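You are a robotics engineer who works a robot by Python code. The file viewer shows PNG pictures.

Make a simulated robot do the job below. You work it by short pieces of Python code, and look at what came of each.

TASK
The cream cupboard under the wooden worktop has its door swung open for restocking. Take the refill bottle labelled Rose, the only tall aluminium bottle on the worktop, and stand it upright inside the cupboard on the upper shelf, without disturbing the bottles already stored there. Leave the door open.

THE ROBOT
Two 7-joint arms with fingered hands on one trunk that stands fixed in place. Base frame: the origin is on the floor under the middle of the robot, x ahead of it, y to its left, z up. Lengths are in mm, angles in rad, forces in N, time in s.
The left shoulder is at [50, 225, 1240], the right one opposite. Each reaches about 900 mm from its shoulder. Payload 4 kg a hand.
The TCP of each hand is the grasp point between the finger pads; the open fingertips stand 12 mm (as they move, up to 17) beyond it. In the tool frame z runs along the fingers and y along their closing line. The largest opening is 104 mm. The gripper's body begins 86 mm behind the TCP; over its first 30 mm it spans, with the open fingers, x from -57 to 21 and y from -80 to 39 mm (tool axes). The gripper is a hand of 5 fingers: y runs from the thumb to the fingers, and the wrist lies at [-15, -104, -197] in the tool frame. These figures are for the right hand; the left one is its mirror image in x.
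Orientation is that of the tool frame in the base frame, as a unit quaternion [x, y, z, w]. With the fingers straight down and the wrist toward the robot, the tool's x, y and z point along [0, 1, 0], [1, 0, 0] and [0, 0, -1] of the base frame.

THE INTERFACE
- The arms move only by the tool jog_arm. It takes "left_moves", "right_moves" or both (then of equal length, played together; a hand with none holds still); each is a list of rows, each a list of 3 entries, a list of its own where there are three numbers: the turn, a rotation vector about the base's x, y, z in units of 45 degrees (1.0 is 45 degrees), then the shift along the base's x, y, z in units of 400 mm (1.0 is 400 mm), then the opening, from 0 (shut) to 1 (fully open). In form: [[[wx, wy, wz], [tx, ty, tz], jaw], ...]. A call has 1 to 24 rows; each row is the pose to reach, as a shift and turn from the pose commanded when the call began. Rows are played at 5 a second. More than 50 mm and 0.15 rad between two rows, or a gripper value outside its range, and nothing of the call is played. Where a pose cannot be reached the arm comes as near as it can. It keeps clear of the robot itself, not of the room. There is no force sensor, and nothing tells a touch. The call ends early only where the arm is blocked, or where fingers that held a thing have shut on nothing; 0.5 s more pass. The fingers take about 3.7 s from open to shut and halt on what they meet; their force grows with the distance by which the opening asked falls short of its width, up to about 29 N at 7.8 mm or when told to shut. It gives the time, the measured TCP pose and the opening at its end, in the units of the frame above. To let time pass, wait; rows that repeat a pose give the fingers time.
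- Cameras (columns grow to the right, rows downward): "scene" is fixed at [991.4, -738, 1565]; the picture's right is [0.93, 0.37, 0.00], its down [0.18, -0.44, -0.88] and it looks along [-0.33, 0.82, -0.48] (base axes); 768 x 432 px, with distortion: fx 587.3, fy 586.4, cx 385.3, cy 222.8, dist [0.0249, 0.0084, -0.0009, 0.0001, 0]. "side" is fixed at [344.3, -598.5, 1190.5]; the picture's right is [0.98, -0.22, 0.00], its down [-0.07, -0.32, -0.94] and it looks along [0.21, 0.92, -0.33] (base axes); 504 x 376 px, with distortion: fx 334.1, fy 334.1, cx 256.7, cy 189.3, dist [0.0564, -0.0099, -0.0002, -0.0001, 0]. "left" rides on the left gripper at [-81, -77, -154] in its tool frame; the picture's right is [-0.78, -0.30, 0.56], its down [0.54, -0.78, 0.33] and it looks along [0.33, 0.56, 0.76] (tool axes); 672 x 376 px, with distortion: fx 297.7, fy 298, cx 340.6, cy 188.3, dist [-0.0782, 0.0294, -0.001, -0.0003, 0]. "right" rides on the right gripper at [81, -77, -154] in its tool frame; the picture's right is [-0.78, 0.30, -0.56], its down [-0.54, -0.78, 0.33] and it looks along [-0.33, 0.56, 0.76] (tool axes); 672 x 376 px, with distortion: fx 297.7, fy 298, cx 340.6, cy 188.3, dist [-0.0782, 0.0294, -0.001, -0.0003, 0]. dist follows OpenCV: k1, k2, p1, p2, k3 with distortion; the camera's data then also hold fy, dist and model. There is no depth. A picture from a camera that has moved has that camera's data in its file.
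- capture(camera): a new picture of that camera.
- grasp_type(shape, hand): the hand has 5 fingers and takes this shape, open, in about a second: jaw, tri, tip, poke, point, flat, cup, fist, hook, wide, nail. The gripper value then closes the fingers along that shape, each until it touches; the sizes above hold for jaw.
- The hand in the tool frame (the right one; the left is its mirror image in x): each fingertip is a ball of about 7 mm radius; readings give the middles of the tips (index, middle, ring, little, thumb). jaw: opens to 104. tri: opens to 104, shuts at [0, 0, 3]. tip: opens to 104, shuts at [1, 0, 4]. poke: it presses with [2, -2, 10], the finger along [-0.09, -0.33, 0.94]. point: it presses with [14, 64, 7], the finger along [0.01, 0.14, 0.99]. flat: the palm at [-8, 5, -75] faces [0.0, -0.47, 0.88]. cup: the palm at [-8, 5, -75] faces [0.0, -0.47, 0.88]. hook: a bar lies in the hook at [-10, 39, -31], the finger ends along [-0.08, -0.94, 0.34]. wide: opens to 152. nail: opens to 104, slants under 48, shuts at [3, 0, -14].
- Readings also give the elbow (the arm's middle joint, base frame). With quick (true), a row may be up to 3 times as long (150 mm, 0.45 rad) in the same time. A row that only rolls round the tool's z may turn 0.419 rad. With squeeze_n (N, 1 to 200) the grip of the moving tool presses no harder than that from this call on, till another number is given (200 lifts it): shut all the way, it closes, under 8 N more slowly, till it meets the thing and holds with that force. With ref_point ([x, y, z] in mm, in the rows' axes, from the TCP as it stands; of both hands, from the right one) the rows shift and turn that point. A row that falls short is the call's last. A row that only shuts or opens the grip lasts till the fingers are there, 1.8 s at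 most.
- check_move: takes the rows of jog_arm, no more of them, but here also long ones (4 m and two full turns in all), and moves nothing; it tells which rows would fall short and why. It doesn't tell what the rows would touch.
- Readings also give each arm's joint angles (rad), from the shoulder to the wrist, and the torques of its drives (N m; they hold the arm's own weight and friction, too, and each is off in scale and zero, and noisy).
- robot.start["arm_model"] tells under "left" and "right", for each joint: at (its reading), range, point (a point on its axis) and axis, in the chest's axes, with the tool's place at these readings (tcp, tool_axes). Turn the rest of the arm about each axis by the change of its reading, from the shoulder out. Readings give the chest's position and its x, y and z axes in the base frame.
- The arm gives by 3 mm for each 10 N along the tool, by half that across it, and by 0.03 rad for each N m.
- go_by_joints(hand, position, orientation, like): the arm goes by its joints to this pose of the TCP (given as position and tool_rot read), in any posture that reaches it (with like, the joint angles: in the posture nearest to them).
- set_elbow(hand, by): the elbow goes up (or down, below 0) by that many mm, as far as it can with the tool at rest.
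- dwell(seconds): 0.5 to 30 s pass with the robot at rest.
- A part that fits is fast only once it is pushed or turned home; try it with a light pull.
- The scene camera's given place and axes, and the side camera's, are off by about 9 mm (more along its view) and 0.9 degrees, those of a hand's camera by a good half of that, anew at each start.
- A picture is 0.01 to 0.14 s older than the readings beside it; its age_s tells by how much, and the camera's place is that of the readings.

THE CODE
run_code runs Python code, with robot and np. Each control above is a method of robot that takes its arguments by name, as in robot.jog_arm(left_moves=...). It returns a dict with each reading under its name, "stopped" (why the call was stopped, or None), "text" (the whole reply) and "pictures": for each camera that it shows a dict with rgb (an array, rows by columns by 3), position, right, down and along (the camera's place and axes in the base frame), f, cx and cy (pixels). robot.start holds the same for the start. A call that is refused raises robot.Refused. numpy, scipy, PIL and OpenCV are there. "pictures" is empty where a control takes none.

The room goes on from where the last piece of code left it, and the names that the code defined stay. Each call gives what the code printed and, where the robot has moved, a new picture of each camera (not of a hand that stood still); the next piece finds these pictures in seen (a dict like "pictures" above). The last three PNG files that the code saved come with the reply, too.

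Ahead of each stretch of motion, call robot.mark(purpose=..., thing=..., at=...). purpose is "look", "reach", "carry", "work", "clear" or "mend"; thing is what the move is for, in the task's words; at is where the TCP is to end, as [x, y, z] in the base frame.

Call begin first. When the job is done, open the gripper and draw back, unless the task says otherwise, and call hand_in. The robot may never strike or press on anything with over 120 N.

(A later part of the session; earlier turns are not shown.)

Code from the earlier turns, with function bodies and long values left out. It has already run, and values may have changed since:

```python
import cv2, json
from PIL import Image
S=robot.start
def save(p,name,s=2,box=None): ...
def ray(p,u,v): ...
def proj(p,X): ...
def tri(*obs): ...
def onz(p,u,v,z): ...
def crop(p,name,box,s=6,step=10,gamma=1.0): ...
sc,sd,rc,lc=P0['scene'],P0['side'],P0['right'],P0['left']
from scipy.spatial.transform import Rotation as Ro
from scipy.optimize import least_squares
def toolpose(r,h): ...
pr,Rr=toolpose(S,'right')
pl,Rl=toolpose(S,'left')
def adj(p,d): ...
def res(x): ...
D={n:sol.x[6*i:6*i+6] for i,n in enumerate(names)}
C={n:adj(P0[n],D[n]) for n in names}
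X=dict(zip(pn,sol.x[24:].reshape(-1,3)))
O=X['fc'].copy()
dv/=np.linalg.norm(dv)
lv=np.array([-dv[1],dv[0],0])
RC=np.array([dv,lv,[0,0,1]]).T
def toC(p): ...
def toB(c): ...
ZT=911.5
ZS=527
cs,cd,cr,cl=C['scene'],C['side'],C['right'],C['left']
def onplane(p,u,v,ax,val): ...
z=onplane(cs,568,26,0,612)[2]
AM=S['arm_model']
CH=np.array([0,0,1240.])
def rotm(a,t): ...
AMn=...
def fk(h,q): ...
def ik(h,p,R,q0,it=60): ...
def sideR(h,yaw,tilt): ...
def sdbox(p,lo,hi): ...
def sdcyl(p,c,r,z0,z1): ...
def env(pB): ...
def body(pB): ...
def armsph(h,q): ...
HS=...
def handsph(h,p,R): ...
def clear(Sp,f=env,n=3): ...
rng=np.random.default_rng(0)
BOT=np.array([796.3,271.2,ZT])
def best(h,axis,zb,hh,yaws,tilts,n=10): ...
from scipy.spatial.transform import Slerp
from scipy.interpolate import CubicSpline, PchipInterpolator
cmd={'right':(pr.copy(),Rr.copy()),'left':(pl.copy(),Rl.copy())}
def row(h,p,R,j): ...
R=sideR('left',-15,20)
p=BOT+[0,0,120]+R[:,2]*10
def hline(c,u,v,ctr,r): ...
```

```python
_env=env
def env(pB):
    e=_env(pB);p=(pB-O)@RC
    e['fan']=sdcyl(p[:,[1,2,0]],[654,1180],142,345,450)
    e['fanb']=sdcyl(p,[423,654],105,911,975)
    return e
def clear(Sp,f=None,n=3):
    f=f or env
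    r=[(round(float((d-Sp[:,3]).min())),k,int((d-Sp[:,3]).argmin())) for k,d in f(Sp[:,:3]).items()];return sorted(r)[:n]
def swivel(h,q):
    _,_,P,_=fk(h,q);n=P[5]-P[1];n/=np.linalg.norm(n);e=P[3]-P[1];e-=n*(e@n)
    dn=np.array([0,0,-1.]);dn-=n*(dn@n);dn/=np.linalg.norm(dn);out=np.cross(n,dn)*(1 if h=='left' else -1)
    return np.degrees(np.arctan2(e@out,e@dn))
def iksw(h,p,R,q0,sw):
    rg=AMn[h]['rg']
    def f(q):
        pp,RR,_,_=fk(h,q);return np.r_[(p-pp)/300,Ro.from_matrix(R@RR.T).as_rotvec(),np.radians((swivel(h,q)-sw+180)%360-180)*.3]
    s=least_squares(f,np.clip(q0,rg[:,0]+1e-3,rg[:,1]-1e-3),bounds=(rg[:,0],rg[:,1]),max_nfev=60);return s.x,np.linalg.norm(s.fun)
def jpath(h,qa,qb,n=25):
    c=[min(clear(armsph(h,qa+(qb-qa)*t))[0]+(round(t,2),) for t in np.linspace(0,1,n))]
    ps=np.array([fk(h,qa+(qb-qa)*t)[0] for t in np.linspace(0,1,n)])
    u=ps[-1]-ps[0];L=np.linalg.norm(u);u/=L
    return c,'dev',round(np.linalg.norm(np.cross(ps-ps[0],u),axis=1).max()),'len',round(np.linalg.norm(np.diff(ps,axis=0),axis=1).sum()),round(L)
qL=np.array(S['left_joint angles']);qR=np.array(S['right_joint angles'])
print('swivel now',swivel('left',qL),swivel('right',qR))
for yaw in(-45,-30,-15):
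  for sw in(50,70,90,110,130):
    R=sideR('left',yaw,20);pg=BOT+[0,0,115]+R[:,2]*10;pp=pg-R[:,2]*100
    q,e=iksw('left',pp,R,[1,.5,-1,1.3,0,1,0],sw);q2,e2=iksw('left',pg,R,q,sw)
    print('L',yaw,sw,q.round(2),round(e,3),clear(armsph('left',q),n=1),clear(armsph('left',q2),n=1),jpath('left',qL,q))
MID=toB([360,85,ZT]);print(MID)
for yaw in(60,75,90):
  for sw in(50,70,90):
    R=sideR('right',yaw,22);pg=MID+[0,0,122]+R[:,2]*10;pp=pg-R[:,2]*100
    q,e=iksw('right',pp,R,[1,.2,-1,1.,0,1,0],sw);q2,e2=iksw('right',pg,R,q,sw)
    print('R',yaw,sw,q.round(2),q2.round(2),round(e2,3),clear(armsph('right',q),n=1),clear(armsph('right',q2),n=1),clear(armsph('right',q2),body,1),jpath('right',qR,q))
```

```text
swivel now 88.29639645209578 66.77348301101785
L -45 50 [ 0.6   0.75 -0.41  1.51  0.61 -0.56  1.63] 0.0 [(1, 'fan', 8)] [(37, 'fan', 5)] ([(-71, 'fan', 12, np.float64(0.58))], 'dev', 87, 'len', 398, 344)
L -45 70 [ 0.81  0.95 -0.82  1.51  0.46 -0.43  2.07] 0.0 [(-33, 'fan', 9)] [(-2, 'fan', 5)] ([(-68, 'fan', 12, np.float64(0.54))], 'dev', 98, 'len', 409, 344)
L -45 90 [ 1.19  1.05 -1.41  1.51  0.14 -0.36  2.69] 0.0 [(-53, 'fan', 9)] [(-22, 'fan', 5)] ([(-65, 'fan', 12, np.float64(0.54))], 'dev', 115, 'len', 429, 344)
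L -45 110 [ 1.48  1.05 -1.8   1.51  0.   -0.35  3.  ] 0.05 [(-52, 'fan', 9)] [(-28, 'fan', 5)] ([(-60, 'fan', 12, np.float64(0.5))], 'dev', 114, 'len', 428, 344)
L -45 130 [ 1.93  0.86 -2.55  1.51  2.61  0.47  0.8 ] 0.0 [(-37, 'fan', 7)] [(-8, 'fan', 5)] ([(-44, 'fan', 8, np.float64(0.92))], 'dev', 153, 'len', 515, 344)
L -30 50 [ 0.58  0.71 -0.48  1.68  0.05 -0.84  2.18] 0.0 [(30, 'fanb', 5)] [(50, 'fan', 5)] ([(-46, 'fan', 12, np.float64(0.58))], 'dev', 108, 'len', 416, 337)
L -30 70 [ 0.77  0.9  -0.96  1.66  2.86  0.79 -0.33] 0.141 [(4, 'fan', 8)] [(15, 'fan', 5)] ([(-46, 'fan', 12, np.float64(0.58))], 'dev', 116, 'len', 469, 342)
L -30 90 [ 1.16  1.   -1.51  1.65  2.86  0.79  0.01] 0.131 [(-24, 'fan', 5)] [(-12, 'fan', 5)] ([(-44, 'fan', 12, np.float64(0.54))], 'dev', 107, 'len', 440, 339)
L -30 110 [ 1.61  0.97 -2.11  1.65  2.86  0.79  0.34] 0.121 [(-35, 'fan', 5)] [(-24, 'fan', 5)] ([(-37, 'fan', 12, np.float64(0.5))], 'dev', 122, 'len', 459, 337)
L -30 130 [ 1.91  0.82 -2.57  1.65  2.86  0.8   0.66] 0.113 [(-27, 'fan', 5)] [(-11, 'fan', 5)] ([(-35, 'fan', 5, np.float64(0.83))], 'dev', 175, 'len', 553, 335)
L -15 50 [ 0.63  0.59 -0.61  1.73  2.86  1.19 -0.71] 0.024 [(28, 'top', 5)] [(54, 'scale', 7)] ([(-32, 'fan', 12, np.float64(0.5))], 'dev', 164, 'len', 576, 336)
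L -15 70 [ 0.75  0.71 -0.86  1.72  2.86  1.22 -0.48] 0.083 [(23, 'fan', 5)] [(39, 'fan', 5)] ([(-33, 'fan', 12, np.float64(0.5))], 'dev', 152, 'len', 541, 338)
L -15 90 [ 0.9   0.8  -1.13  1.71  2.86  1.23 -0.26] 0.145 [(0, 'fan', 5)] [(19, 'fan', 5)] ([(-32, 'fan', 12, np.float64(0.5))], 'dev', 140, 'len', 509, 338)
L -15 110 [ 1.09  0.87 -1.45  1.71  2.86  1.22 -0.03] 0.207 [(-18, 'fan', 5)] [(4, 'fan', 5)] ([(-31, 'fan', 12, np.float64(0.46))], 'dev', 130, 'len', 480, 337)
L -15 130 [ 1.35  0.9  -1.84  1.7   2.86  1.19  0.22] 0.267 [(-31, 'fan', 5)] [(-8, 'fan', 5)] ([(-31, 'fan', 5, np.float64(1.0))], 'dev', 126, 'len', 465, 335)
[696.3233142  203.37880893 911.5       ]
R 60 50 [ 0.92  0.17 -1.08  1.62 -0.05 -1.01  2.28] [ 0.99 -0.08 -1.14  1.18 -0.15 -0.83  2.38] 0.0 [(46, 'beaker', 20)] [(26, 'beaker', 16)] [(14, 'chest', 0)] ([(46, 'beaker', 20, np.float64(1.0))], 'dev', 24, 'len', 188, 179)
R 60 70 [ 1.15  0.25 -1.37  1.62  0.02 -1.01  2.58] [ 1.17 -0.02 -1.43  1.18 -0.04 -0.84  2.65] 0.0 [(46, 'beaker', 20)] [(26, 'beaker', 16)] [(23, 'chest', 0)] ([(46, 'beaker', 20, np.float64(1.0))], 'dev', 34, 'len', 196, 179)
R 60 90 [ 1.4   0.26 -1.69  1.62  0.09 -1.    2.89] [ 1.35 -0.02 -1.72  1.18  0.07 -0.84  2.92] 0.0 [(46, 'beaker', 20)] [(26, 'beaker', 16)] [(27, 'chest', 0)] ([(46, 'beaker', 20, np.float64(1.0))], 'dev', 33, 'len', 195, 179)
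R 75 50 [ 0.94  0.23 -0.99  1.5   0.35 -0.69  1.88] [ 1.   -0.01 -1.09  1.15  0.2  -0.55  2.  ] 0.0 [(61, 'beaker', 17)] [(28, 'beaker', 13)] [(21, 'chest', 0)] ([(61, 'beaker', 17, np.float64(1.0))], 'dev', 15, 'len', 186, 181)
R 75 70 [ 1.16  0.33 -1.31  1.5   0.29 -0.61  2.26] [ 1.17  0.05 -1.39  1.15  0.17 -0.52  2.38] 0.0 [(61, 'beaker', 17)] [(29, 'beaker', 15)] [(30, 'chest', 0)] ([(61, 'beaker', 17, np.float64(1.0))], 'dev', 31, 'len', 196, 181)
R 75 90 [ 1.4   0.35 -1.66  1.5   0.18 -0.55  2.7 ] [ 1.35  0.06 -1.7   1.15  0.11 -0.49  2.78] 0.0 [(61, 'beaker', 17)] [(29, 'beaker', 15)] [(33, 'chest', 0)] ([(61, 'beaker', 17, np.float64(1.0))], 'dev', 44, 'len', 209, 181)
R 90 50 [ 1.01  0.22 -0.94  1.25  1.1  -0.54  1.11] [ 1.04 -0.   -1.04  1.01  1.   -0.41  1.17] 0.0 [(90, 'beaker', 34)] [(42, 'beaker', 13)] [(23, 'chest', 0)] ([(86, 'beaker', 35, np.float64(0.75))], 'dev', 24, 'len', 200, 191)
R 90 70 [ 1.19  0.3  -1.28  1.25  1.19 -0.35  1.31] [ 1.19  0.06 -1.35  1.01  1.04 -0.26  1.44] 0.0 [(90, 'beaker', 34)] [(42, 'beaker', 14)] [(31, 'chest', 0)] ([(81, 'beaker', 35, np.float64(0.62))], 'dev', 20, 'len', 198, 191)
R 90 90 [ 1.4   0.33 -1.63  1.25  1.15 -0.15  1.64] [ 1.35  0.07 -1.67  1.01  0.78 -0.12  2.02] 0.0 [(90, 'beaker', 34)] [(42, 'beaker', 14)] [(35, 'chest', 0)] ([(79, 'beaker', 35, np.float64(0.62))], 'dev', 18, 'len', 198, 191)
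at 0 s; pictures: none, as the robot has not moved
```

```python
def smooth(keys,dp=35,dr=.11,ease=True,N=400):
    # keys: list of (p,R); a smooth path through them, resampled into rows
    ps=np.array([k[0] for k in keys],float);Rs=Ro.from_matrix(np.array([k[1] for k in keys]))
    seg=[max(np.linalg.norm(ps[i+1]-ps[i])/dp,(Rs[i+1]*Rs[i].inv()).magnitude()/dr,1e-3) for i in range(len(ps)-1)]
    t=np.r_[0,np.cumsum(seg)];f=PchipInterpolator(t,ps)
    rv=(Rs*Rs[0].inv()).as_rotvec();g=PchipInterpolator(t,rv)
    tt=np.linspace(0,t[-1],N);P=f(tt);Q=Ro.from_rotvec(g(tt))
    ds=np.maximum(np.linalg.norm(np.diff(P,axis=0),axis=1)/dp,(Q[1:]*Q[:-1].inv()).magnitude()/dr)+1e-9
    s=np.r_[0,np.cumsum(ds)]
    n=max(int(np.ceil(s[-1]+(1.3 if ease else 0))),2);w=np.ones(n)
    if ease and n>3:w[0]=.5;w[-1]=.4;w[-2]=.8
    u=np.interp(np.cumsum(w)/w.sum()*s[-1],s,tt)
    return [(f(x),(Ro.from_rotvec(g(x))*Rs[0]).as_matrix()) for x in u]
def sim(h,q,path,verbose=True,extra=None):
    q=np.array(q);worst=[]
    pp,RR,_,_=fk(h,q)
    for i,(p,R) in enumerate(path):
        sl=Slerp([0,1],Ro.from_matrix([RR,R]))
        for t in(.33,.66,1):q,e,er=ik(h,pp+(p-pp)*t,sl(t).as_matrix(),q)
        pp,RR=p,R
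        Sp=armsph(h,q)
        if extra is not None:Sp=np.vstack([Sp,np.c_[extra[:,:3]@R.T+p,extra[:,3]]])
        c=clear(Sp,n=2);worst.append(c[0]+(i,))
        if verbose:print(i,toC(p),q.round(2),round(e),'sw',round(swivel(h,q)),'el',fk(h,q)[2][3].round(),c,clear(Sp[1:],body,1))
    return q,min(worst)
for yaw in(-20,-10,0):
  for sw in(None,70,55,45):
    R=sideR('left',yaw,22);pg=BOT+[0,0,115]+R[:,2]*10;pp=pg-R[:,2]*90
    q0=qL if sw is None else iksw('left',pl,Rl,qL,sw)[0]
    path=smooth([(pl,Rl),(pp,R)])
    q,w=sim('left',q0,path,False);q2,w2=sim('left',q,smooth([(pp,R),(pg,R)]),False)
    print(yaw,sw,fk('left',q0)[2][3].round(),len(path),q.round(2),round(swivel('left',q)),w,round(swivel('left',q2)),w2)
R=sideR('left',-10,22);pg=BOT+[0,0,115]+R[:,2]*10;pp=pg-R[:,2]*90
sim('left',qL,smooth([(pl,Rl),(pp,R)]))
```

```text
-20 None [  62.  568. 1312.] 15 [-1.15  2.32  0.84  1.7   0.53 -0.92  3.  ] 118 (-27, 'fan', 5, 11) 131 (-5, 'fan', 5, 0)
-20 70 [  87.  573. 1258.] 15 [-1.15  2.32  0.84  1.7   0.53 -0.92  3.  ] 118 (-27, 'fan', 5, 11) 131 (-5, 'fan', 5, 0)
-20 55 [ 146.  554. 1167.] 15 [ 0.53  0.38 -0.26  1.69 -0.22 -1.04  2.  ] 27 (-15, 'top', 5, 14) 23 (-12, 'top', 5, 0)
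-20 45 [ 158.  545. 1147.] 15 [ 0.51  0.31 -0.19  1.69 -0.24 -1.03  1.92] 22 (-24, 'top', 5, 14) 18 (-20, 'top', 5, 0)
-10 None [  62.  568. 1312.] 15 [-1.15  2.42  0.87  1.67  0.65 -1.11  3.  ] 119 (-22, 'fan', 5, 11) 129 (19, 'fan', 5, 0)
-10 70 [  87.  573. 1258.] 15 [-1.15  2.42  0.87  1.67  0.65 -1.11  3.  ] 119 (-26, 'fan', 5, 10) 129 (19, 'fan', 5, 0)
-10 55 [ 146.  554. 1167.] 15 [ 0.59  0.36 -0.41  1.67 -0.41 -1.24  2.22] 30 (-6, 'top', 5, 14) 29 (-3, 'top', 5, 0)
-10 45 [ 158.  545. 1147.] 15 [ 0.57  0.31 -0.34  1.67 -0.44 -1.21  2.16] 26 (-15, 'top', 5, 14) 24 (-11, 'top', 5, 0)
0 None [  62.  568. 1312.] 16 [-1.15  2.55  0.88  1.57  0.81 -1.26  3.  ] 122 (-15, 'fan', 5, 11) 127 (34, 'wshelf', 5, 0)
0 70 [  87.  573. 1258.] 16 [-1.15  2.55  0.88  1.57  0.81 -1.26  3.  ] 122 (-26, 'fan', 5, 9) 127 (34, 'wshelf', 5, 0)
0 55 [ 146.  554. 1167.] 16 [ 0.68  0.32 -0.55  1.6  -0.53 -1.45  2.39] 34 (1, 'fan', 5, 0) 33 (9, 'scale', 5, 1)
0 45 [ 158.  545. 1147.] 16 [ 0.65  0.28 -0.49  1.6  -0.57 -1.42  2.35] 30 (-1, 'fan', 5, 0) 30 (1, 'scale', 5, 1)
0 [ 346.4  411.2 1181.8] [ 0.05  1.77  0.3   2.19  1.36 -1.39  1.13] 0 sw 90 el [  65.  567. 1317.] [(45, 'fan', 9), (58, 'wshelf', 16)] [(158, 'chest', 0)]
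1 [ 353.5  388.9 1172.3] [-0.04  1.81  0.31  2.19  1.3  -1.29  1.29] 0 sw 94 el [  72.  564. 1327.] [(42, 'fan', 9), (64, 'wshelf', 15)] [(157, 'chest', 0)]
2 [ 360.5  366.5 1162.8] [-0.13  1.85  0.33  2.19  1.22 -1.2   1.46] 0 sw 98 el [  82.  560. 1338.] [(40, 'fan', 9), (70, 'wshelf', 14)] [(155, 'chest', 0)]
3 [ 367.5  344.2 1153.3] [-0.24  1.89  0.36  2.19  1.13 -1.11  1.65] 0 sw 103 el [  96.  555. 1349.] [(36, 'fan', 9), (68, 'wshelf', 5)] [(153, 'chest', 0)]
4 [ 374.5  321.9 1143.8] [-0.36  1.94  0.4   2.18  1.02 -1.05  1.85] 0 sw 107 el [ 114.  549. 1358.] [(33, 'fan', 9), (59, 'wshelf', 5)] [(151, 'chest', 0)]
5 [ 381.5  299.5 1134.3] [-0.48  1.99  0.45  2.17  0.9  -1.02  2.07] 0 sw 110 el [ 134.  542. 1364.] [(29, 'fan', 9), (50, 'wshelf', 5)] [(148, 'chest', 0)]
6 [ 388.5  277.2 1124.8] [-0.6   2.04  0.5   2.14  0.78 -1.01  2.29] 0 sw 113 el [ 158.  534. 1367.] [(23, 'fan', 8), (41, 'wshelf', 5)] [(144, 'chest', 0)]
7 [ 395.6  254.9 1115.3] [-0.72  2.09  0.56  2.11  0.67 -1.02  2.5 ] 0 sw 115 el [ 184.  524. 1365.] [(14, 'fan', 5), (32, 'wshelf', 5)] [(141, 'chest', 0)]
8 [ 402.6  232.6 1105.8] [-0.84  2.14  0.62  2.07  0.57 -1.06  2.69] 0 sw 117 el [ 210.  513. 1361.] [(3, 'fan', 5), (25, 'wshelf', 5)] [(138, 'chest', 0)]
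9 [ 409.6  210.2 1096.3] [-0.95  2.21  0.67  2.02  0.49 -1.1   2.87] 0 sw 119 el [ 237.  499. 1353.] [(-6, 'fan', 5), (21, 'wshelf', 5)] [(135, 'chest', 0)]
10 [ 416.6  187.9 1086.8] [-1.08  2.25  0.76  1.96  0.43 -1.16  3.  ] 0 sw 118 el [ 261.  488. 1336.] [(-17, 'fan', 5), (22, 'wshelf', 5)] [(133, 'chest', 0)]
11 [ 423.6  165.6 1077.3] [-1.15  2.28  0.85  1.88  0.46 -1.17  3.  ] 14 sw 116 el [ 274.  481. 1325.] [(-22, 'fan', 5), (26, 'wshelf', 5)] [(132, 'chest', 0)]
12 [ 430.6  143.2 1067.9] [-1.15  2.33  0.87  1.8   0.54 -1.14  3.  ] 32 sw 117 el [ 286.  468. 1331.] [(-13, 'fan', 5), (24, 'wshelf', 5)] [(128, 'chest', 0)]
13 [ 436.2  125.4 1060.3] [-1.15  2.39  0.87  1.72  0.61 -1.12  3.  ] 46 sw 118 el [ 297.  454. 1336.] [(-3, 'fan', 5), (24, 'wshelf', 5)] [(124, 'chest', 0)]
14 [ 439.1  116.4 1056.5] [-1.15  2.42  0.87  1.67  0.65 -1.11  3.  ] 52 sw 119 el [ 304.  446. 1339.] [(4, 'fan', 5), (25, 'wshelf', 5)] [(122, 'chest', 0)]
at 0 s; pictures: none, as the robot has not moved
```

```python
for yaw,tl in((-10,22),(-10,28),(0,25)):
  for sw in(68,66,64,62,60,58):
    R=sideR('left',yaw,tl);pg=BOT+[0,0,118]+R[:,2]*10;pp=pg-R[:,2]*90
    q0=iksw('left',pl,Rl,qL,sw)[0]
    path=smooth([(pl,Rl),(pp,R)])
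    q,w=sim('left',q0,path,False);q2,w2=sim('left',q,smooth([(pp,R),(pg,R)]),False)
    print(yaw,tl,sw,q0.round(2),fk('left',q0)[2][3].round(),q.round(2),round(swivel('left',q)),w,round(swivel('left',q2)),w2)
for yaw in(-10,0,10):
  for back in(90,150):
   for sw in(45,55,65):
    R=sideR('left',yaw,25);pg=BOT+[0,0,118]+R[:,2]*10;pp=pg-R[:,2]*back
    q,e=iksw('left',pp,R,[.6,.5,-.5,1.6,-.4,-1.2,2.3],sw)
    print(yaw,back,sw,q.round(2),round(e,3),jpath('left',qL,q))
```

```text
-10 22 68 [-1.15  1.63  1.64  2.19  1.31 -1.63  1.01] [  86.  573. 1258.] [-1.15  2.41  0.88  1.67  0.65 -1.11  3.  ] 119 (-26, 'fan', 5, 10) 128 (18, 'fan', 5, 0)
-10 22 66 [-1.15  1.63  1.64  2.19  1.31 -1.63  1.01] [  86.  573. 1258.] [-1.15  2.41  0.88  1.67  0.65 -1.11  3.  ] 119 (-26, 'fan', 5, 10) 128 (18, 'fan', 5, 0)
-10 22 64 [ 0.84  1.36 -0.26  2.19  1.2  -1.82  0.96] [ 120.  567. 1203.] [ 0.65  0.47 -0.55  1.68 -0.33 -1.29  2.34] 40 (1, 'fan', 5, 3) 38 (19, 'top', 5, 0)
-10 22 62 [ 0.81  1.33 -0.21  2.19  1.19 -1.85  0.94] [ 126.  564. 1195.] [ 0.64  0.44 -0.51  1.68 -0.35 -1.28  2.31] 38 (2, 'fan', 5, 2) 35 (13, 'top', 5, 0)
-10 22 60 [ 0.79  1.3  -0.17  2.19  1.17 -1.88  0.93] [ 132.  562. 1187.] [ 0.62  0.42 -0.48  1.68 -0.37 -1.27  2.28] 35 (2, 'fan', 5, 2) 33 (8, 'top', 5, 0)
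-10 22 58 [ 0.77  1.27 -0.13  2.19  1.15 -1.91  0.92] [ 137.  559. 1179.] [ 0.61  0.4  -0.45  1.68 -0.38 -1.26  2.26] 33 (1, 'top', 5, 14) 32 (4, 'top', 5, 0)
-10 28 68 [-1.15  1.63  1.64  2.19  1.31 -1.63  1.01] [  86.  573. 1258.] [-1.15  2.47  0.86  1.63  0.71 -1.13  3.  ] 121 (-26, 'fan', 5, 10) 129 (30, 'wshelf', 5, 0)
-10 28 66 [-1.15  1.63  1.64  2.19  1.31 -1.63  1.01] [  86.  573. 1258.] [-1.15  2.47  0.86  1.63  0.71 -1.13  3.  ] 121 (-26, 'fan', 5, 10) 129 (30, 'wshelf', 5, 0)
-10 28 64 [ 0.84  1.36 -0.26  2.19  1.2  -1.82  0.96] [ 120.  567. 1203.] [ 0.74  0.49 -0.59  1.66 -0.22 -1.39  2.26] 42 (-3, 'fan', 5, 4) 40 (37, 'scale', 5, 3)
-10 28 62 [ 0.81  1.33 -0.21  2.19  1.19 -1.85  0.94] [ 126.  564. 1195.] [ 0.72  0.46 -0.56  1.66 -0.24 -1.39  2.24] 40 (-2, 'fan', 5, 3) 39 (33, 'scale', 5, 2)
-10 28 60 [ 0.79  1.3  -0.17  2.19  1.17 -1.88  0.93] [ 132.  562. 1187.] [ 0.71  0.44 -0.53  1.66 -0.26 -1.38  2.21] 39 (-2, 'fan', 5, 3) 37 (29, 'scale', 5, 2)
-10 28 58 [ 0.77  1.27 -0.13  2.19  1.15 -1.91  0.92] [ 137.  559. 1179.] [ 0.7   0.43 -0.5   1.66 -0.27 -1.37  2.19] 37 (-1, 'fan', 5, 2) 35 (25, 'scale', 5, 2)
0 25 68 [-1.15  1.63  1.64  2.19  1.31 -1.63  1.01] [  86.  573. 1258.] [-1.15  2.57  0.88  1.56  0.83 -1.27  3.  ] 122 (-26, 'fan', 5, 9) 127 (34, 'wshelf', 5, 0)
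0 25 66 [-1.15  1.63  1.64  2.19  1.31 -1.63  1.01] [  86.  573. 1258.] [-1.15  2.57  0.88  1.56  0.83 -1.27  3.  ] 122 (-26, 'fan', 5, 9) 127 (34, 'wshelf', 5, 0)
0 25 64 [ 0.84  1.36 -0.26  2.19  1.2  -1.82  0.96] [ 120.  567. 1203.] [ 0.78  0.41 -0.68  1.6  -0.38 -1.54  2.43] 43 (-4, 'fan', 5, 4) 42 (34, 'scale', 5, 1)
0 25 62 [ 0.81  1.33 -0.21  2.19  1.19 -1.85  0.94] [ 126.  564. 1195.] [ 0.76  0.39 -0.65  1.6  -0.4  -1.53  2.41] 41 (-3, 'fan', 5, 4) 40 (29, 'scale', 5, 1)
0 25 60 [ 0.79  1.3  -0.17  2.19  1.17 -1.88  0.93] [ 132.  562. 1187.] [ 0.75  0.38 -0.63  1.6  -0.42 -1.52  2.39] 39 (-2, 'fan', 5, 3) 38 (25, 'scale', 5, 1)
0 25 58 [ 0.77  1.27 -0.13  2.19  1.15 -1.91  0.92] [ 137.  559. 1179.] [ 0.74  0.36 -0.6   1.6  -0.44 -1.51  2.38] 38 (-1, 'fan', 5, 2) 37 (22, 'scale', 5, 1)
-10 90 45 [ 0.73  0.52 -0.63  1.67 -0.25 -1.36  2.35] 0.0 ([(-38, 'fan', 12, np.float64(0.5))], 'dev', 143, 'len', 479, 345)
-10 90 55 [ 0.82  0.61 -0.8   1.67 -0.16 -1.38  2.48] 0.0 ([(-37, 'fan', 12, np.float64(0.5))], 'dev', 142, 'len', 477, 345)
-10 90 65 [ 0.95  0.69 -1.    1.67 -0.07 -1.4   2.62] 0.0 ([(-36, 'fan', 12, np.float64(0.46))], 'dev', 140, 'len', 475, 345)
-10 150 45 [ 0.64  0.59 -0.56  1.9  -0.21 -1.48  2.3 ] 0.0 ([(-12, 'fan', 12, np.float64(0.46))], 'dev', 119, 'len', 397, 287)
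-10 150 55 [ 0.75  0.7  -0.72  1.9  -0.13 -1.5   2.44] 0.0 ([(-13, 'fan', 12, np.float64(0.5))], 'dev', 120, 'len', 399, 287)
-10 150 65 [ 0.88  0.79 -0.93  1.9  -0.04 -1.51  2.59] 0.0 ([(-12, 'fan', 12, np.float64(0.46))], 'dev', 119, 'len', 399, 287)
0 90 45 [ 0.8   0.43 -0.72  1.6  -0.35 -1.55  2.46] 0.0 ([(-41, 'fan', 12, np.float64(0.46))], 'dev', 166, 'len', 520, 349)
0 90 55 [ 0.9   0.52 -0.89  1.6  -0.24 -1.59  2.58] 0.0 ([(-40, 'fan', 12, np.float64(0.46))], 'dev', 163, 'len', 517, 349)
0 90 65 [ 1.02  0.58 -1.08  1.6  -0.11 -1.61  2.71] 0.0 ([(-38, 'fan', 12, np.float64(0.42))], 'dev', 159, 'len', 512, 349)
0 150 45 [ 0.74  0.49 -0.68  1.83 -0.35 -1.7   2.4 ] 0.0 ([(-16, 'fan', 12, np.float64(0.42))], 'dev', 146, 'len', 449, 295)
0 150 55 [ 0.85  0.59 -0.85  1.83 -0.23 -1.74  2.54] 0.0 ([(-16, 'fan', 12, np.float64(0.42))], 'dev', 144, 'len', 447, 295)
0 150 65 [ 0.98  0.67 -1.04  1.83 -0.1  -1.76  2.68] 0.0 ([(-16, 'fan', 12, np.float64(0.42))], 'dev', 141, 'len', 444, 295)
10 90 45 [ 0.88  0.33 -0.79  1.47 -0.43 -1.71  2.56] 0.0 ([(-49, 'fan', 12, np.float64(0.42))], 'dev', 191, 'len', 571, 355)
10 90 55 [ 0.97  0.4  -0.96  1.47 -0.29 -1.76  2.67] 0.0 ([(-49, 'fan', 12, np.float64(0.42))], 'dev', 186, 'len', 564, 355)
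10 90 65 [ 1.08  0.46 -1.13  1.47 -0.13 -1.78  2.79] 0.0 ([(-47, 'fan', 12, np.float64(0.42))], 'dev', 181, 'len', 556, 355)
10 150 45 [ 0.83  0.37 -0.78  1.71 -0.45 -1.88  2.49] 0.0 ([(-26, 'fan', 12, np.float64(0.42))], 'dev', 174, 'len', 510, 307)
10 150 55 [ 0.94  0.46 -0.95  1.71 -0.29 -1.93  2.63] 0.0 ([(-26, 'fan', 12, np.float64(0.42))], 'dev', 170, 'len', 505, 307)
10 150 65 [ 1.06  0.52 -1.12  1.71 -0.13 -1.96  2.77] 0.0 ([(-25, 'fan', 12, np.float64(0.42))], 'dev', 165, 'len', 497, 307)
at 0 s; pictures: none, as the robot has not moved
```

```python
import time
def armarm(Sa,Sb):
    d=np.linalg.norm(Sa[:,None,:3]-Sb[None,:,:3],axis=2)-Sa[:,None,3]-Sb[None,:,3];return round(d.min())
SR=armsph('right',qR)
YL,TL=-10,25
RLg=sideR('left',YL,TL);pLg=BOT+[0,0,120]+RLg[:,2]*10;pLp=pLg-RLg[:,2]*90
sl=Slerp([0,1],Ro.from_matrix([Rl,RLg]))
t0=time.time();out=[]
for vx in(440,480,520):
  for vy in(330,280,230):
    for vz in(1130,1080):
      for fr in(.3,.5,.7):
        path=smooth([(pl,Rl),(np.array([vx,vy,vz]),sl(fr).as_matrix()),(pLp,RLg)])
        q,w=sim('left',qL,path,False)
        aa=min(armarm(handsph('left',p,R),SR) for p,R in path)
        out.append((w,vx,vy,vz,fr,len(path),q.round(2).tolist(),round(swivel('left',q)),aa))
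for o in sorted(out,reverse=True)[:25]:print(o)
print(time.time()-t0)
```

```text
((24, 'fan', 5, 9), 480, 330, 1130, 0.7, 19, [0.74, 0.52, -0.64, 1.67, -0.24, -1.36, 2.36], 46, 154)
((15, 'top', 5, 13), 520, 330, 1080, 0.7, 17, [0.68, 0.45, -0.52, 1.67, -0.3, -1.33, 2.26], 38, 154)
((2, 'fan', 5, 13), 520, 230, 1080, 0.3, 18, [-1.15, 2.44, 0.87, 1.66, 0.68, -1.12, 3.0], 120, 73)
((2, 'fan', 5, 12), 520, 230, 1130, 0.3, 17, [-1.15, 2.44, 0.87, 1.66, 0.68, -1.12, 3.0], 120, 51)
((1, 'top', 5, 14), 480, 330, 1080, 0.7, 19, [0.66, 0.41, -0.48, 1.67, -0.32, -1.32, 2.22], 35, 154)
((-9, 'fan', 5, 13), 480, 230, 1080, 0.3, 18, [-1.15, 2.44, 0.87, 1.66, 0.68, -1.12, 3.0], 120, 85)
((-9, 'fan', 5, 12), 520, 280, 1130, 0.3, 16, [-1.15, 2.44, 0.87, 1.66, 0.68, -1.12, 3.0], 120, 99)
((-10, 'fan', 5, 12), 480, 230, 1130, 0.3, 17, [-1.15, 2.44, 0.87, 1.66, 0.68, -1.12, 3.0], 120, 65)
((-10, 'fan', 5, 11), 520, 230, 1130, 0.5, 16, [-1.15, 2.44, 0.87, 1.66, 0.68, -1.12, 3.0], 120, 66)
((-10, 'fan', 5, 10), 520, 230, 1080, 0.5, 16, [-1.15, 2.44, 0.87, 1.66, 0.68, -1.12, 3.0], 120, 86)
((-11, 'fan', 5, 11), 520, 330, 1130, 0.3, 15, [-1.15, 2.44, 0.87, 1.66, 0.68, -1.12, 3.0], 120, 143)
((-13, 'fan', 5, 12), 520, 280, 1080, 0.3, 17, [-1.15, 2.44, 0.87, 1.66, 0.68, -1.12, 3.0], 120, 114)
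((-16, 'fan', 5, 11), 520, 330, 1080, 0.3, 16, [-1.15, 2.44, 0.87, 1.66, 0.68, -1.12, 3.0], 120, 154)
((-19, 'fan', 5, 12), 440, 230, 1130, 0.3, 18, [-1.15, 2.44, 0.87, 1.66, 0.68, -1.12, 3.0], 120, 88)
((-19, 'fan', 5, 11), 480, 280, 1130, 0.3, 16, [-1.15, 2.44, 0.87, 1.66, 0.68, -1.12, 3.0], 120, 109)
((-19, 'fan', 5, 11), 480, 230, 1130, 0.5, 17, [-1.15, 2.44, 0.87, 1.66, 0.68, -1.12, 3.0], 120, 83)
((-20, 'fan', 5, 11), 520, 280, 1130, 0.5, 15, [-1.15, 2.44, 0.87, 1.66, 0.68, -1.12, 3.0], 120, 112)
((-20, 'fan', 5, 11), 480, 330, 1130, 0.3, 15, [-1.15, 2.44, 0.87, 1.66, 0.68, -1.12, 3.0], 120, 143)
((-21, 'fan', 5, 11), 440, 230, 1080, 0.3, 18, [-1.15, 2.44, 0.87, 1.66, 0.68, -1.12, 3.0], 120, 103)
((-21, 'fan', 5, 10), 480, 230, 1080, 0.5, 17, [-1.15, 2.44, 0.87, 1.66, 0.68, -1.12, 3.0], 120, 101)
((-22, 'fan', 5, 12), 480, 280, 1080, 0.3, 17, [-1.15, 2.44, 0.87, 1.66, 0.68, -1.12, 3.0], 120, 124)
((-22, 'fan', 5, 11), 520, 230, 1130, 0.7, 18, [-1.15, 2.44, 0.87, 1.66, 0.68, -1.12, 3.0], 120, 81)
((-23, 'fan', 5, 11), 520, 330, 1130, 0.5, 15, [-1.15, 2.44, 0.87, 1.66, 0.68, -1.12, 3.0], 120, 152)
((-24, 'fan', 5, 11), 480, 330, 1080, 0.3, 16, [-1.15, 2.44, 0.87, 1.66, 0.68, -1.12, 3.0], 120, 152)
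((-24, 'fan', 5, 10), 520, 280, 1080, 0.5, 15, [-1.15, 2.44, 0.87, 1.66, 0.68, -1.12, 3.0], 120, 127)
15.608184814453125
at 0 s; pictures: none, as the robot has not moved
```

```python
out=[]
for vx in(520,560,600,640):
  for vy in(330,290,250):
    for vz in(1080,1110):
      for sw in(50,60):
        q,e=iksw('left',np.array([vx,vy,vz]),RLg,[.6,.7,-.5,2,-.2,-1.5,2.3],sw)
        if e>1e-3:continue
        j=jpath('left',qL,q)
        q2,w=sim('left',q,smooth([(np.array([vx,vy,vz]),RLg),(pLp,RLg),(pLg,RLg)]),False)
        out.append((min(j[0][0][0],w[0]),vx,vy,vz,sw,q.round(2).tolist(),j,w,round(swivel('left',q2))))
for o in sorted(out,reverse=True)[:10]:print(o)
out=[]
for vx in(480,510,540):
  for vy in(350,330,310):
    for vz in(1150,1130,1110):
      for fr in(.7,.85,1):
        path=smooth([(pl,Rl),(np.array([vx,vy,vz]),sl(fr).as_matrix()),(pLp,RLg)])
        q,w=sim('left',qL,path,False)
        out.append((w,vx,vy,vz,fr,len(path),q.round(2).tolist(),round(swivel('left',q))))
for o in sorted(out,reverse=True)[:10]:
    path=smooth([(pl,Rl),(np.array(o[1:4]),sl(o[4]).as_matrix()),(pLp,RLg)])
    print(o,robot.check_move(left_moves=[row('left',p,R,1) for p,R in path])['text'].split('\n')[0])
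```

```text
(20, 520, 330, 1110, 60, [0.37, 0.96, -0.43, 2.42, -0.06, -1.67, 2.46], ([(20, 'fan', 17, np.float64(0.29))], 'dev', 72, 'len', 218, 144), (28, 'fanb', 5, 2), 46)
(19, 560, 330, 1110, 50, [0.4, 0.79, -0.37, 2.29, -0.11, -1.61, 2.3], ([(19, 'fan', 17, np.float64(0.29))], 'dev', 76, 'len', 245, 172), (25, 'top', 5, 2), 40)
(18, 560, 330, 1110, 60, [0.5, 0.93, -0.53, 2.29, -0.04, -1.62, 2.46], ([(18, 'fan', 17, np.float64(0.29))], 'dev', 79, 'len', 249, 172), (27, 'fan', 5, 1), 48)
(18, 520, 330, 1110, 50, [0.28, 0.81, -0.29, 2.42, -0.12, -1.65, 2.29], ([(21, 'fan', 17, np.float64(0.29))], 'dev', 69, 'len', 214, 144), (18, 'top', 5, 3), 38)
(18, 520, 290, 1110, 50, [0.41, 0.76, -0.48, 2.43, -0.2, -1.78, 2.33], ([(18, 'fan', 17, np.float64(0.29))], 'dev', 90, 'len', 267, 169), (27, 'top', 5, 0), 42)
(17, 560, 290, 1110, 50, [0.5, 0.74, -0.53, 2.3, -0.18, -1.72, 2.34], ([(17, 'fan', 17, np.float64(0.25))], 'dev', 94, 'len', 291, 194), (31, 'fanb', 5, 0), 43)
(17, 520, 330, 1080, 60, [0.28, 0.94, -0.44, 2.39, -0.14, -1.61, 2.49], ([(17, 'fan', 17, np.float64(0.33))], 'dev', 75, 'len', 235, 162), (30, 'fanb', 5, 2), 44)
(17, 520, 290, 1110, 60, [0.54, 0.9, -0.65, 2.43, -0.11, -1.8, 2.5], ([(17, 'fan', 20, np.float64(0.25))], 'dev', 91, 'len', 268, 169), (24, 'fan', 5, 2), 50)
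(16, 600, 290, 1110, 50, [0.59, 0.71, -0.57, 2.17, -0.16, -1.65, 2.34], ([(16, 'fan', 12, np.float64(0.33))], 'dev', 101, 'len', 323, 223), (33, 'fanb', 5, 0), 44)
(16, 560, 330, 1080, 60, [0.42, 0.92, -0.53, 2.27, -0.11, -1.57, 2.49], ([(16, 'fan', 17, np.float64(0.29))], 'dev', 82, 'len', 264, 187), (28, 'fanb', 5, 1), 47)
((30, 'fanb', 5, 14), 510, 330, 1130, 0.85, 20, [0.72, 0.5, -0.6, 1.67, -0.25, -1.35, 2.33], 44) every row is in reach
((27, 'fan', 22, 6), 510, 350, 1150, 0.85, 20, [0.7, 0.49, -0.58, 1.67, -0.27, -1.35, 2.31], 42) every row is in reach
((27, 'fan', 5, 10), 480, 350, 1150, 0.7, 19, [0.72, 0.51, -0.61, 1.67, -0.25, -1.36, 2.33], 44) every row is in reach
((27, 'fan', 5, 9), 510, 350, 1130, 0.7, 18, [0.71, 0.49, -0.59, 1.67, -0.26, -1.35, 2.31], 42) every row is in reach
((26, 'fan', 5, 10), 540, 350, 1150, 0.85, 19, [0.71, 0.5, -0.6, 1.67, -0.26, -1.35, 2.32], 43) every row is in reach
((26, 'fan', 5, 8), 540, 350, 1110, 0.7, 17, [0.7, 0.47, -0.56, 1.67, -0.28, -1.34, 2.29], 41) every row is in reach
((24, 'fan', 5, 9), 480, 330, 1130, 0.7, 19, [0.74, 0.52, -0.64, 1.67, -0.24, -1.36, 2.36], 46) every row is in reach
((23, 'fan', 5, 8), 510, 330, 1110, 0.7, 18, [0.72, 0.51, -0.62, 1.67, -0.25, -1.36, 2.34], 44) every row is in reach
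((22, 'top', 5, 18), 540, 330, 1150, 1, 22, [0.69, 0.47, -0.55, 1.67, -0.28, -1.34, 2.29], 40) left hand would fall short: row 11, 12 (row 11: joint 4 at its end (1 is at the shoulder); short by 3.0 mm and 0.035 rad; another posture of the arm reaches the last pose)
((22, 'top', 5, 16), 540, 350, 1130, 0.85, 19, [0.69, 0.47, -0.55, 1.67, -0.28, -1.34, 2.28], 40) every row is in reach
at 0 s; pictures: scene, side
```

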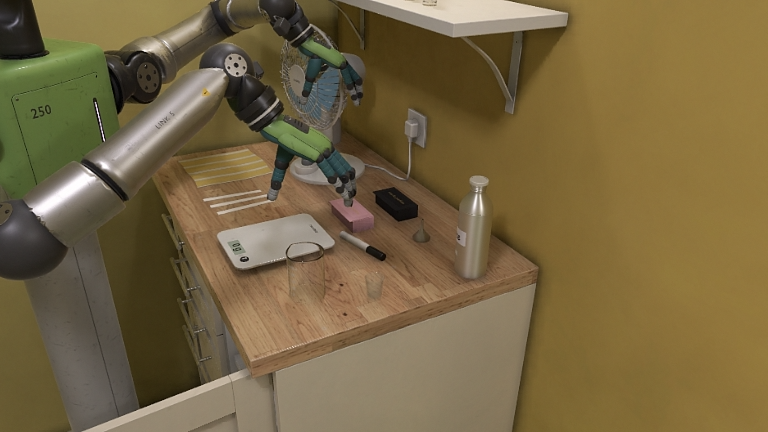

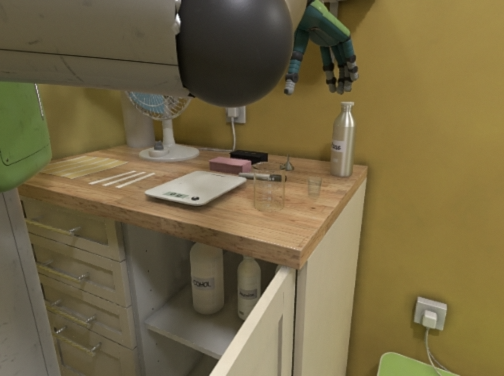

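```python
last=S
def play(paths,jaws,**kw):
    # paths: {hand:[(p,R),...]}, jaws: {hand: value or list}
    global last
    a={}
    for h,pa in paths.items():
        j=jaws[h] if hasattr(jaws[h],'__len__') else [jaws[h]]*len(pa)
        a[h+'_moves']=[row(h,p,R,jj) for (p,R),jj in zip(pa,j)]
    r=robot.jog_arm(**a,**kw);last=r
    print('stopped:',r['stopped'],'t',r['time_s'])
    for h,pa in paths.items():
        p,R=toolpose(r,h)
        cmd[h]=(np.array(pa[-1][0]),pa[-1][1]) if r['stopped'] is None else (p,R)
        q=np.array(r[h+'_joint angles'])
        print(h,p,'C',toC(p),'err',(p-pa[-1][0]).round(1),round(Ro.from_matrix(R@pa[-1][1].T).magnitude(),3),'gap',r[h+'_finger_gap'],'q',q,'sw',round(swivel(h,q)),'el',r[h+'_elbow'],clear(armsph(h,q)))
        print(' tq',r[h+'_joint torques'],'tips',r[h+'_fingertips'])
    ex=[k for k in r if k not in S]
    if ex:print({k:r[k] for k in ex})
    return r
pathL=smooth([(pl,Rl),(np.array([510,330,1130]),sl(.85).as_matrix()),(pLp,RLg)])
sim('left',qL,pathL)
robot.mark(purpose='reach',thing='refill bottle labelled Rose',at=pLg.round().tolist())
r=play({'left':pathL[:11]},{'left':1})
```

```text
0 [ 341.3  420.8 1185.8] [ 0.12  1.72  0.28  2.21  1.36 -1.47  1.11] 0 sw 86 el [  62.  570. 1299.] [(45, 'fan', 9), (59, 'wshelf', 16)] [(160, 'chest', 0)]
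1 [ 338.2  417.3 1184.2] [ 0.17  1.63  0.28  2.25  1.28 -1.52  1.19] 0 sw 80 el [  65.  574. 1267.] [(44, 'fan', 20), (68, 'wshelf', 16)] [(162, 'chest', 0)]
2 [ 335.5  413.1 1182.2] [ 0.19  1.52  0.29  2.29  1.2  -1.57  1.27] 0 sw 74 el [  71.  575. 1233.] [(35, 'fan', 5), (77, 'lroom', 5)] [(162, 'chest', 0)]
3 [ 333.3  408.1 1179.7] [ 0.19  1.44  0.32  2.33  1.13 -1.61  1.35] 0 sw 69 el [  76.  573. 1205.] [(32, 'fan', 5), (83, 'lroom', 5)] [(161, 'chest', 0)]
4 [ 331.4  402.3 1176.8] [ 0.17  1.38  0.33  2.37  1.05 -1.63  1.44] 0 sw 66 el [  79.  570. 1183.] [(33, 'fan', 5), (87, 'lroom', 5)] [(160, 'chest', 0)]
5 [ 329.9  395.5 1173.4] [ 0.16  1.33  0.33  2.41  0.97 -1.63  1.54] 0 sw 65 el [  81.  566. 1167.] [(34, 'fan', 5), (90, 'lroom', 5)] [(158, 'chest', 0)]
6 [ 329.   387.7 1169.4] [ 0.15  1.29  0.3   2.45  0.88 -1.63  1.65] 0 sw 64 el [  82.  563. 1154.] [(34, 'fan', 22), (93, 'lroom', 5)] [(157, 'chest', 0)]
7 [ 328.5  378.6 1164.8] [ 0.15  1.27  0.25  2.47  0.78 -1.62  1.77] 0 sw 64 el [  84.  561. 1145.] [(36, 'fan', 22), (97, 'lroom', 5)] [(156, 'chest', 0)]
8 [ 328.7  368.  1159.3] [ 0.18  1.25  0.15  2.5   0.68 -1.61  1.89] 0 sw 65 el [  89.  558. 1137.] [(35, 'fan', 5), (102, 'lroom', 5)] [(154, 'chest', 0)]
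9 [ 329.5  355.3 1152.9] [ 0.24  1.2   0.03  2.51  0.55 -1.63  2.01] 0 sw 65 el [ 100.  552. 1123.] [(33, 'fan', 5), (113, 'fanb', 5)] [(152, 'chest', 0)]
10 [ 331.4  339.6 1145. ] [ 0.31  1.13 -0.11  2.5   0.4  -1.66  2.09] 0 sw 63 el [ 116.  540. 1101.] [(32, 'fan', 5), (89, 'fanb', 5)] [(147, 'chest', 0)]
11 [ 334.9  318.7 1134.7] [ 0.37  1.02 -0.24  2.47  0.23 -1.68  2.16] 0 sw 59 el [ 135.  521. 1073.] [(34, 'fan', 5), (61, 'fanb', 5)] [(138, 'chest', 0)]
12 [ 343.1  289.9 1121.9] [ 0.42  0.91 -0.35  2.4   0.07 -1.68  2.21] 0 sw 55 el [ 158.  497. 1046.] [(38, 'fan', 5), (40, 'fanb', 5)] [(128, 'chest', 0)]
13 [ 356.6  261.  1111.6] [ 0.47  0.82 -0.43  2.3  -0.03 -1.65  2.23] 0 sw 52 el [ 177.  476. 1031.] [(31, 'fanb', 5), (41, 'fan', 5)] [(120, 'chest', 0)]
14 [ 371.7  232.6 1102.3] [ 0.52  0.75 -0.48  2.19 -0.1  -1.6   2.25] 0 sw 50 el [ 195.  457. 1021.] [(30, 'fanb', 5), (39, 'top', 5)] [(113, 'chest', 0)]
15 [ 387.6  204.4 1093.3] [ 0.56  0.69 -0.52  2.08 -0.15 -1.55  2.27] 0 sw 48 el [ 212.  439. 1015.] [(33, 'fanb', 5), (33, 'top', 5)] [(107, 'chest', 0)]
16 [ 403.8  176.4 1084.5] [ 0.61  0.63 -0.55  1.96 -0.19 -1.49  2.29] 0 sw 46 el [ 230.  422. 1012.] [(30, 'top', 5), (41, 'fanb', 5)] [(101, 'chest', 0)]
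17 [ 420.2  148.4 1075.8] [ 0.66  0.57 -0.58  1.83 -0.22 -1.43  2.31] 0 sw 45 el [ 247.  405. 1012.] [(30, 'top', 5), (51, 'fanb', 5)] [(96, 'chest', 0)]
18 [ 433.3  126.1 1068.8] [ 0.7   0.53 -0.6   1.73 -0.25 -1.38  2.32] 0 sw 44 el [ 261.  391. 1014.] [(32, 'top', 5), (58, 'scale', 7)] [(93, 'chest', 0)]
19 [ 439.9  115.  1065.3] [ 0.72  0.5  -0.6   1.67 -0.25 -1.35  2.33] 0 sw 44 el [ 268.  384. 1016.] [(34, 'top', 5), (55, 'scale', 7)] [(91, 'chest', 0)]
stopped: None t 2.7
left [ 483.2  344.  1145.6] C [ 330.1  338.6 1145.6] err [-0.1 -1.6  0.6] 0.006 gap 103.8 q [ 0.307  1.119 -0.099  2.503  0.398 -1.655  2.084] sw 62 el [117.3, 537.3, 1098.6] [(33, 'fan', 5), (87, 'fanb', 5), (117, 'top', 5)]
 tq [5.38, 7.93, 8.01, 1.96, -0.85, 0.22, -0.25] tips [[-5.7, 57.9, 2.6], [11.2, 58.7, 4.3], [28.4, 60.1, 0.6], [42.5, 57.1, -18.8], [0.6, -59.2, 2.0]]
{"left joints allow a turn about the tool's z of": [0.0, -0.873]}
at 3 s; pictures: scene, left, side
```

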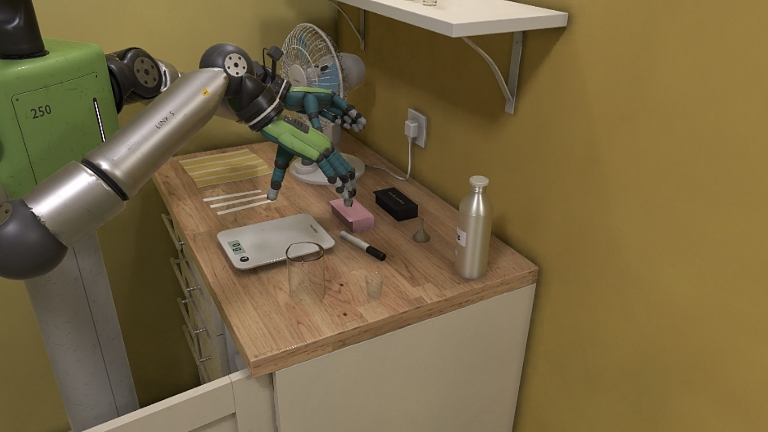

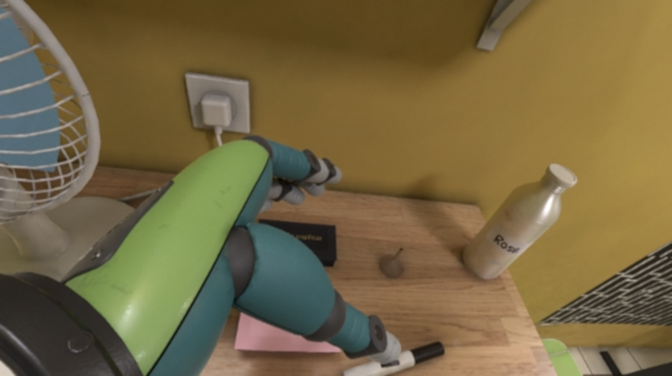

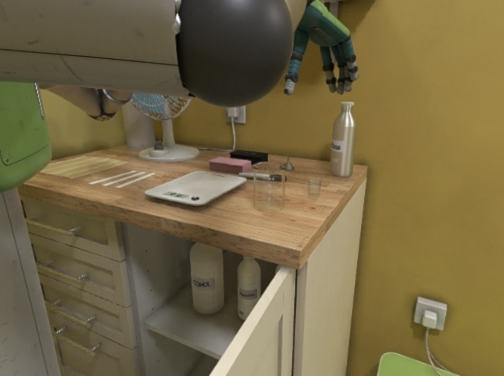

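```python
R0h={'left':Rl,'right':Rr}
def cam(n,p=None,r=None):
    p=p or seen[n]
    if n in('scene','side'):return adj(p,D[n])
    R=toolpose(r or last,n)[1]@R0h[n].T
    return adj(p,np.r_[R@D[n][:3],R@D[n][3:]])
PROF=[(0,29),(5,32),(144,32),(205,17)]
def overlay(c,base,name,box=None,s=3,axis=(0,0,1),prof=PROF,extra=None,gamma=1):
    box=box or(0,0,c['rgb'].shape[1],c['rgb'].shape[0])
    im=(255*(c['rgb']/255.)**gamma).astype(np.uint8)
    im=cv2.resize(im[box[1]:box[3],box[0]:box[2]],None,fx=s,fy=s,interpolation=cv2.INTER_CUBIC).copy()
    a=np.array(axis,float);u=np.cross(a,[1,0,0]);u/=np.linalg.norm(u);v=np.cross(a,u);th=np.linspace(0,2*np.pi,36)
    Ps=[base+a*h+r*(np.outer(np.cos(th),u)+np.outer(np.sin(th),v)) for h,r in prof]+(extra or [])
    for Pp in Ps:
        Pp=np.array(Pp);d=(Pp-c['position']);ok=d@c['along']/np.linalg.norm(d,axis=1)>.55
        if ok.any():
          for x,y in (proj(c,Pp[ok])-box[:2]+.5)*s:cv2.circle(im,(int(x),int(y)),1,(255,0,0),-1)
    Image.fromarray(im).save(name)
c=cam('left');overlay(c,BOT,'a.png',(420,140,620,300),5)
th=np.linspace(0,2*np.pi,60)
overlay(cam('scene'),BOT,'b.png',(240,0,520,300),3,extra=[toB(np.c_[np.full(60,d),654+142*np.cos(th),1180+142*np.sin(th)]) for d in(345,400,450)])
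q=np.array(last['left_joint angles'])
rest=smooth([cmd['left'],(np.array([530,326,1123]),sl(.88).as_matrix()),(pLp,RLg)]);q,w=sim('left',q,rest,False);print(len(rest),w)
q,w=sim('left',q,smooth([(pLp,RLg),(pLg,RLg)]),False);print(w,q.round(2));qLg=q
for mid in([360,85],[350,80],[340,75]):
  for yaw in(-10,-20,-30):
    M=toB(mid+[ZT]);R=sideR('left',yaw,TL);pm=M+[0,0,120]+R[:,2]*10
    q,w=sim('left',qLg,smooth([(pLg,RLg),(pLg+[0,0,20],RLg),(pm+[0,0,20],R),(pm,R)]),False)
    a=armarm(armsph('left',q),SR)
    q2,w2=sim('left',q,smooth([(pm,R),(pm-R[:,2]*75,R),(np.array([530,330,1130]),R)]),False)
    print(mid,yaw,w,a,w2,q2.round(2))
```

```text
10 (27, 'top', 5, 6)
(34, 'top', 5, 0) [ 0.85  0.35 -0.65  1.26 -0.33 -1.14  2.4 ]
[360, 85] -10 (7, 'top', 5, 5) 84 (0, 'top', 5, 2) [ 0.37  0.81 -0.3   2.4  -0.08 -1.69  2.27]
[360, 85] -20 (11, 'top', 5, 5) 105 (10, 'top', 5, 0) [ 0.27  1.01 -0.22  2.41  0.13 -1.45  2.33]
[360, 85] -30 (20, 'top', 5, 5) 126 (21, 'top', 5, 0) [ 0.14  1.26 -0.15  2.38  0.28 -1.13  2.44]
[350, 80] -10 (6, 'top', 5, 6) 76 (-2, 'top', 5, 2) [ 0.37  0.81 -0.3   2.4  -0.08 -1.69  2.26]
[350, 80] -20 (9, 'top', 5, 6) 97 (7, 'top', 5, 1) [ 0.27  1.   -0.22  2.41  0.13 -1.45  2.33]
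[350, 80] -30 (17, 'top', 5, 6) 117 (18, 'top', 5, 0) [ 0.13  1.25 -0.15  2.38  0.28 -1.13  2.43]
[340, 75] -10 (5, 'top', 5, 6) 68 (-4, 'top', 5, 2) [ 0.37  0.8  -0.3   2.4  -0.08 -1.69  2.26]
[340, 75] -20 (7, 'top', 5, 6) 89 (5, 'top', 5, 1) [ 0.27  1.   -0.21  2.41  0.13 -1.45  2.32]
[340, 75] -30 (15, 'top', 5, 6) 109 (15, 'top', 5, 0) [ 0.13  1.24 -0.14  2.38  0.28 -1.14  2.42]
at 3 s; pictures: a.png, b.png
```

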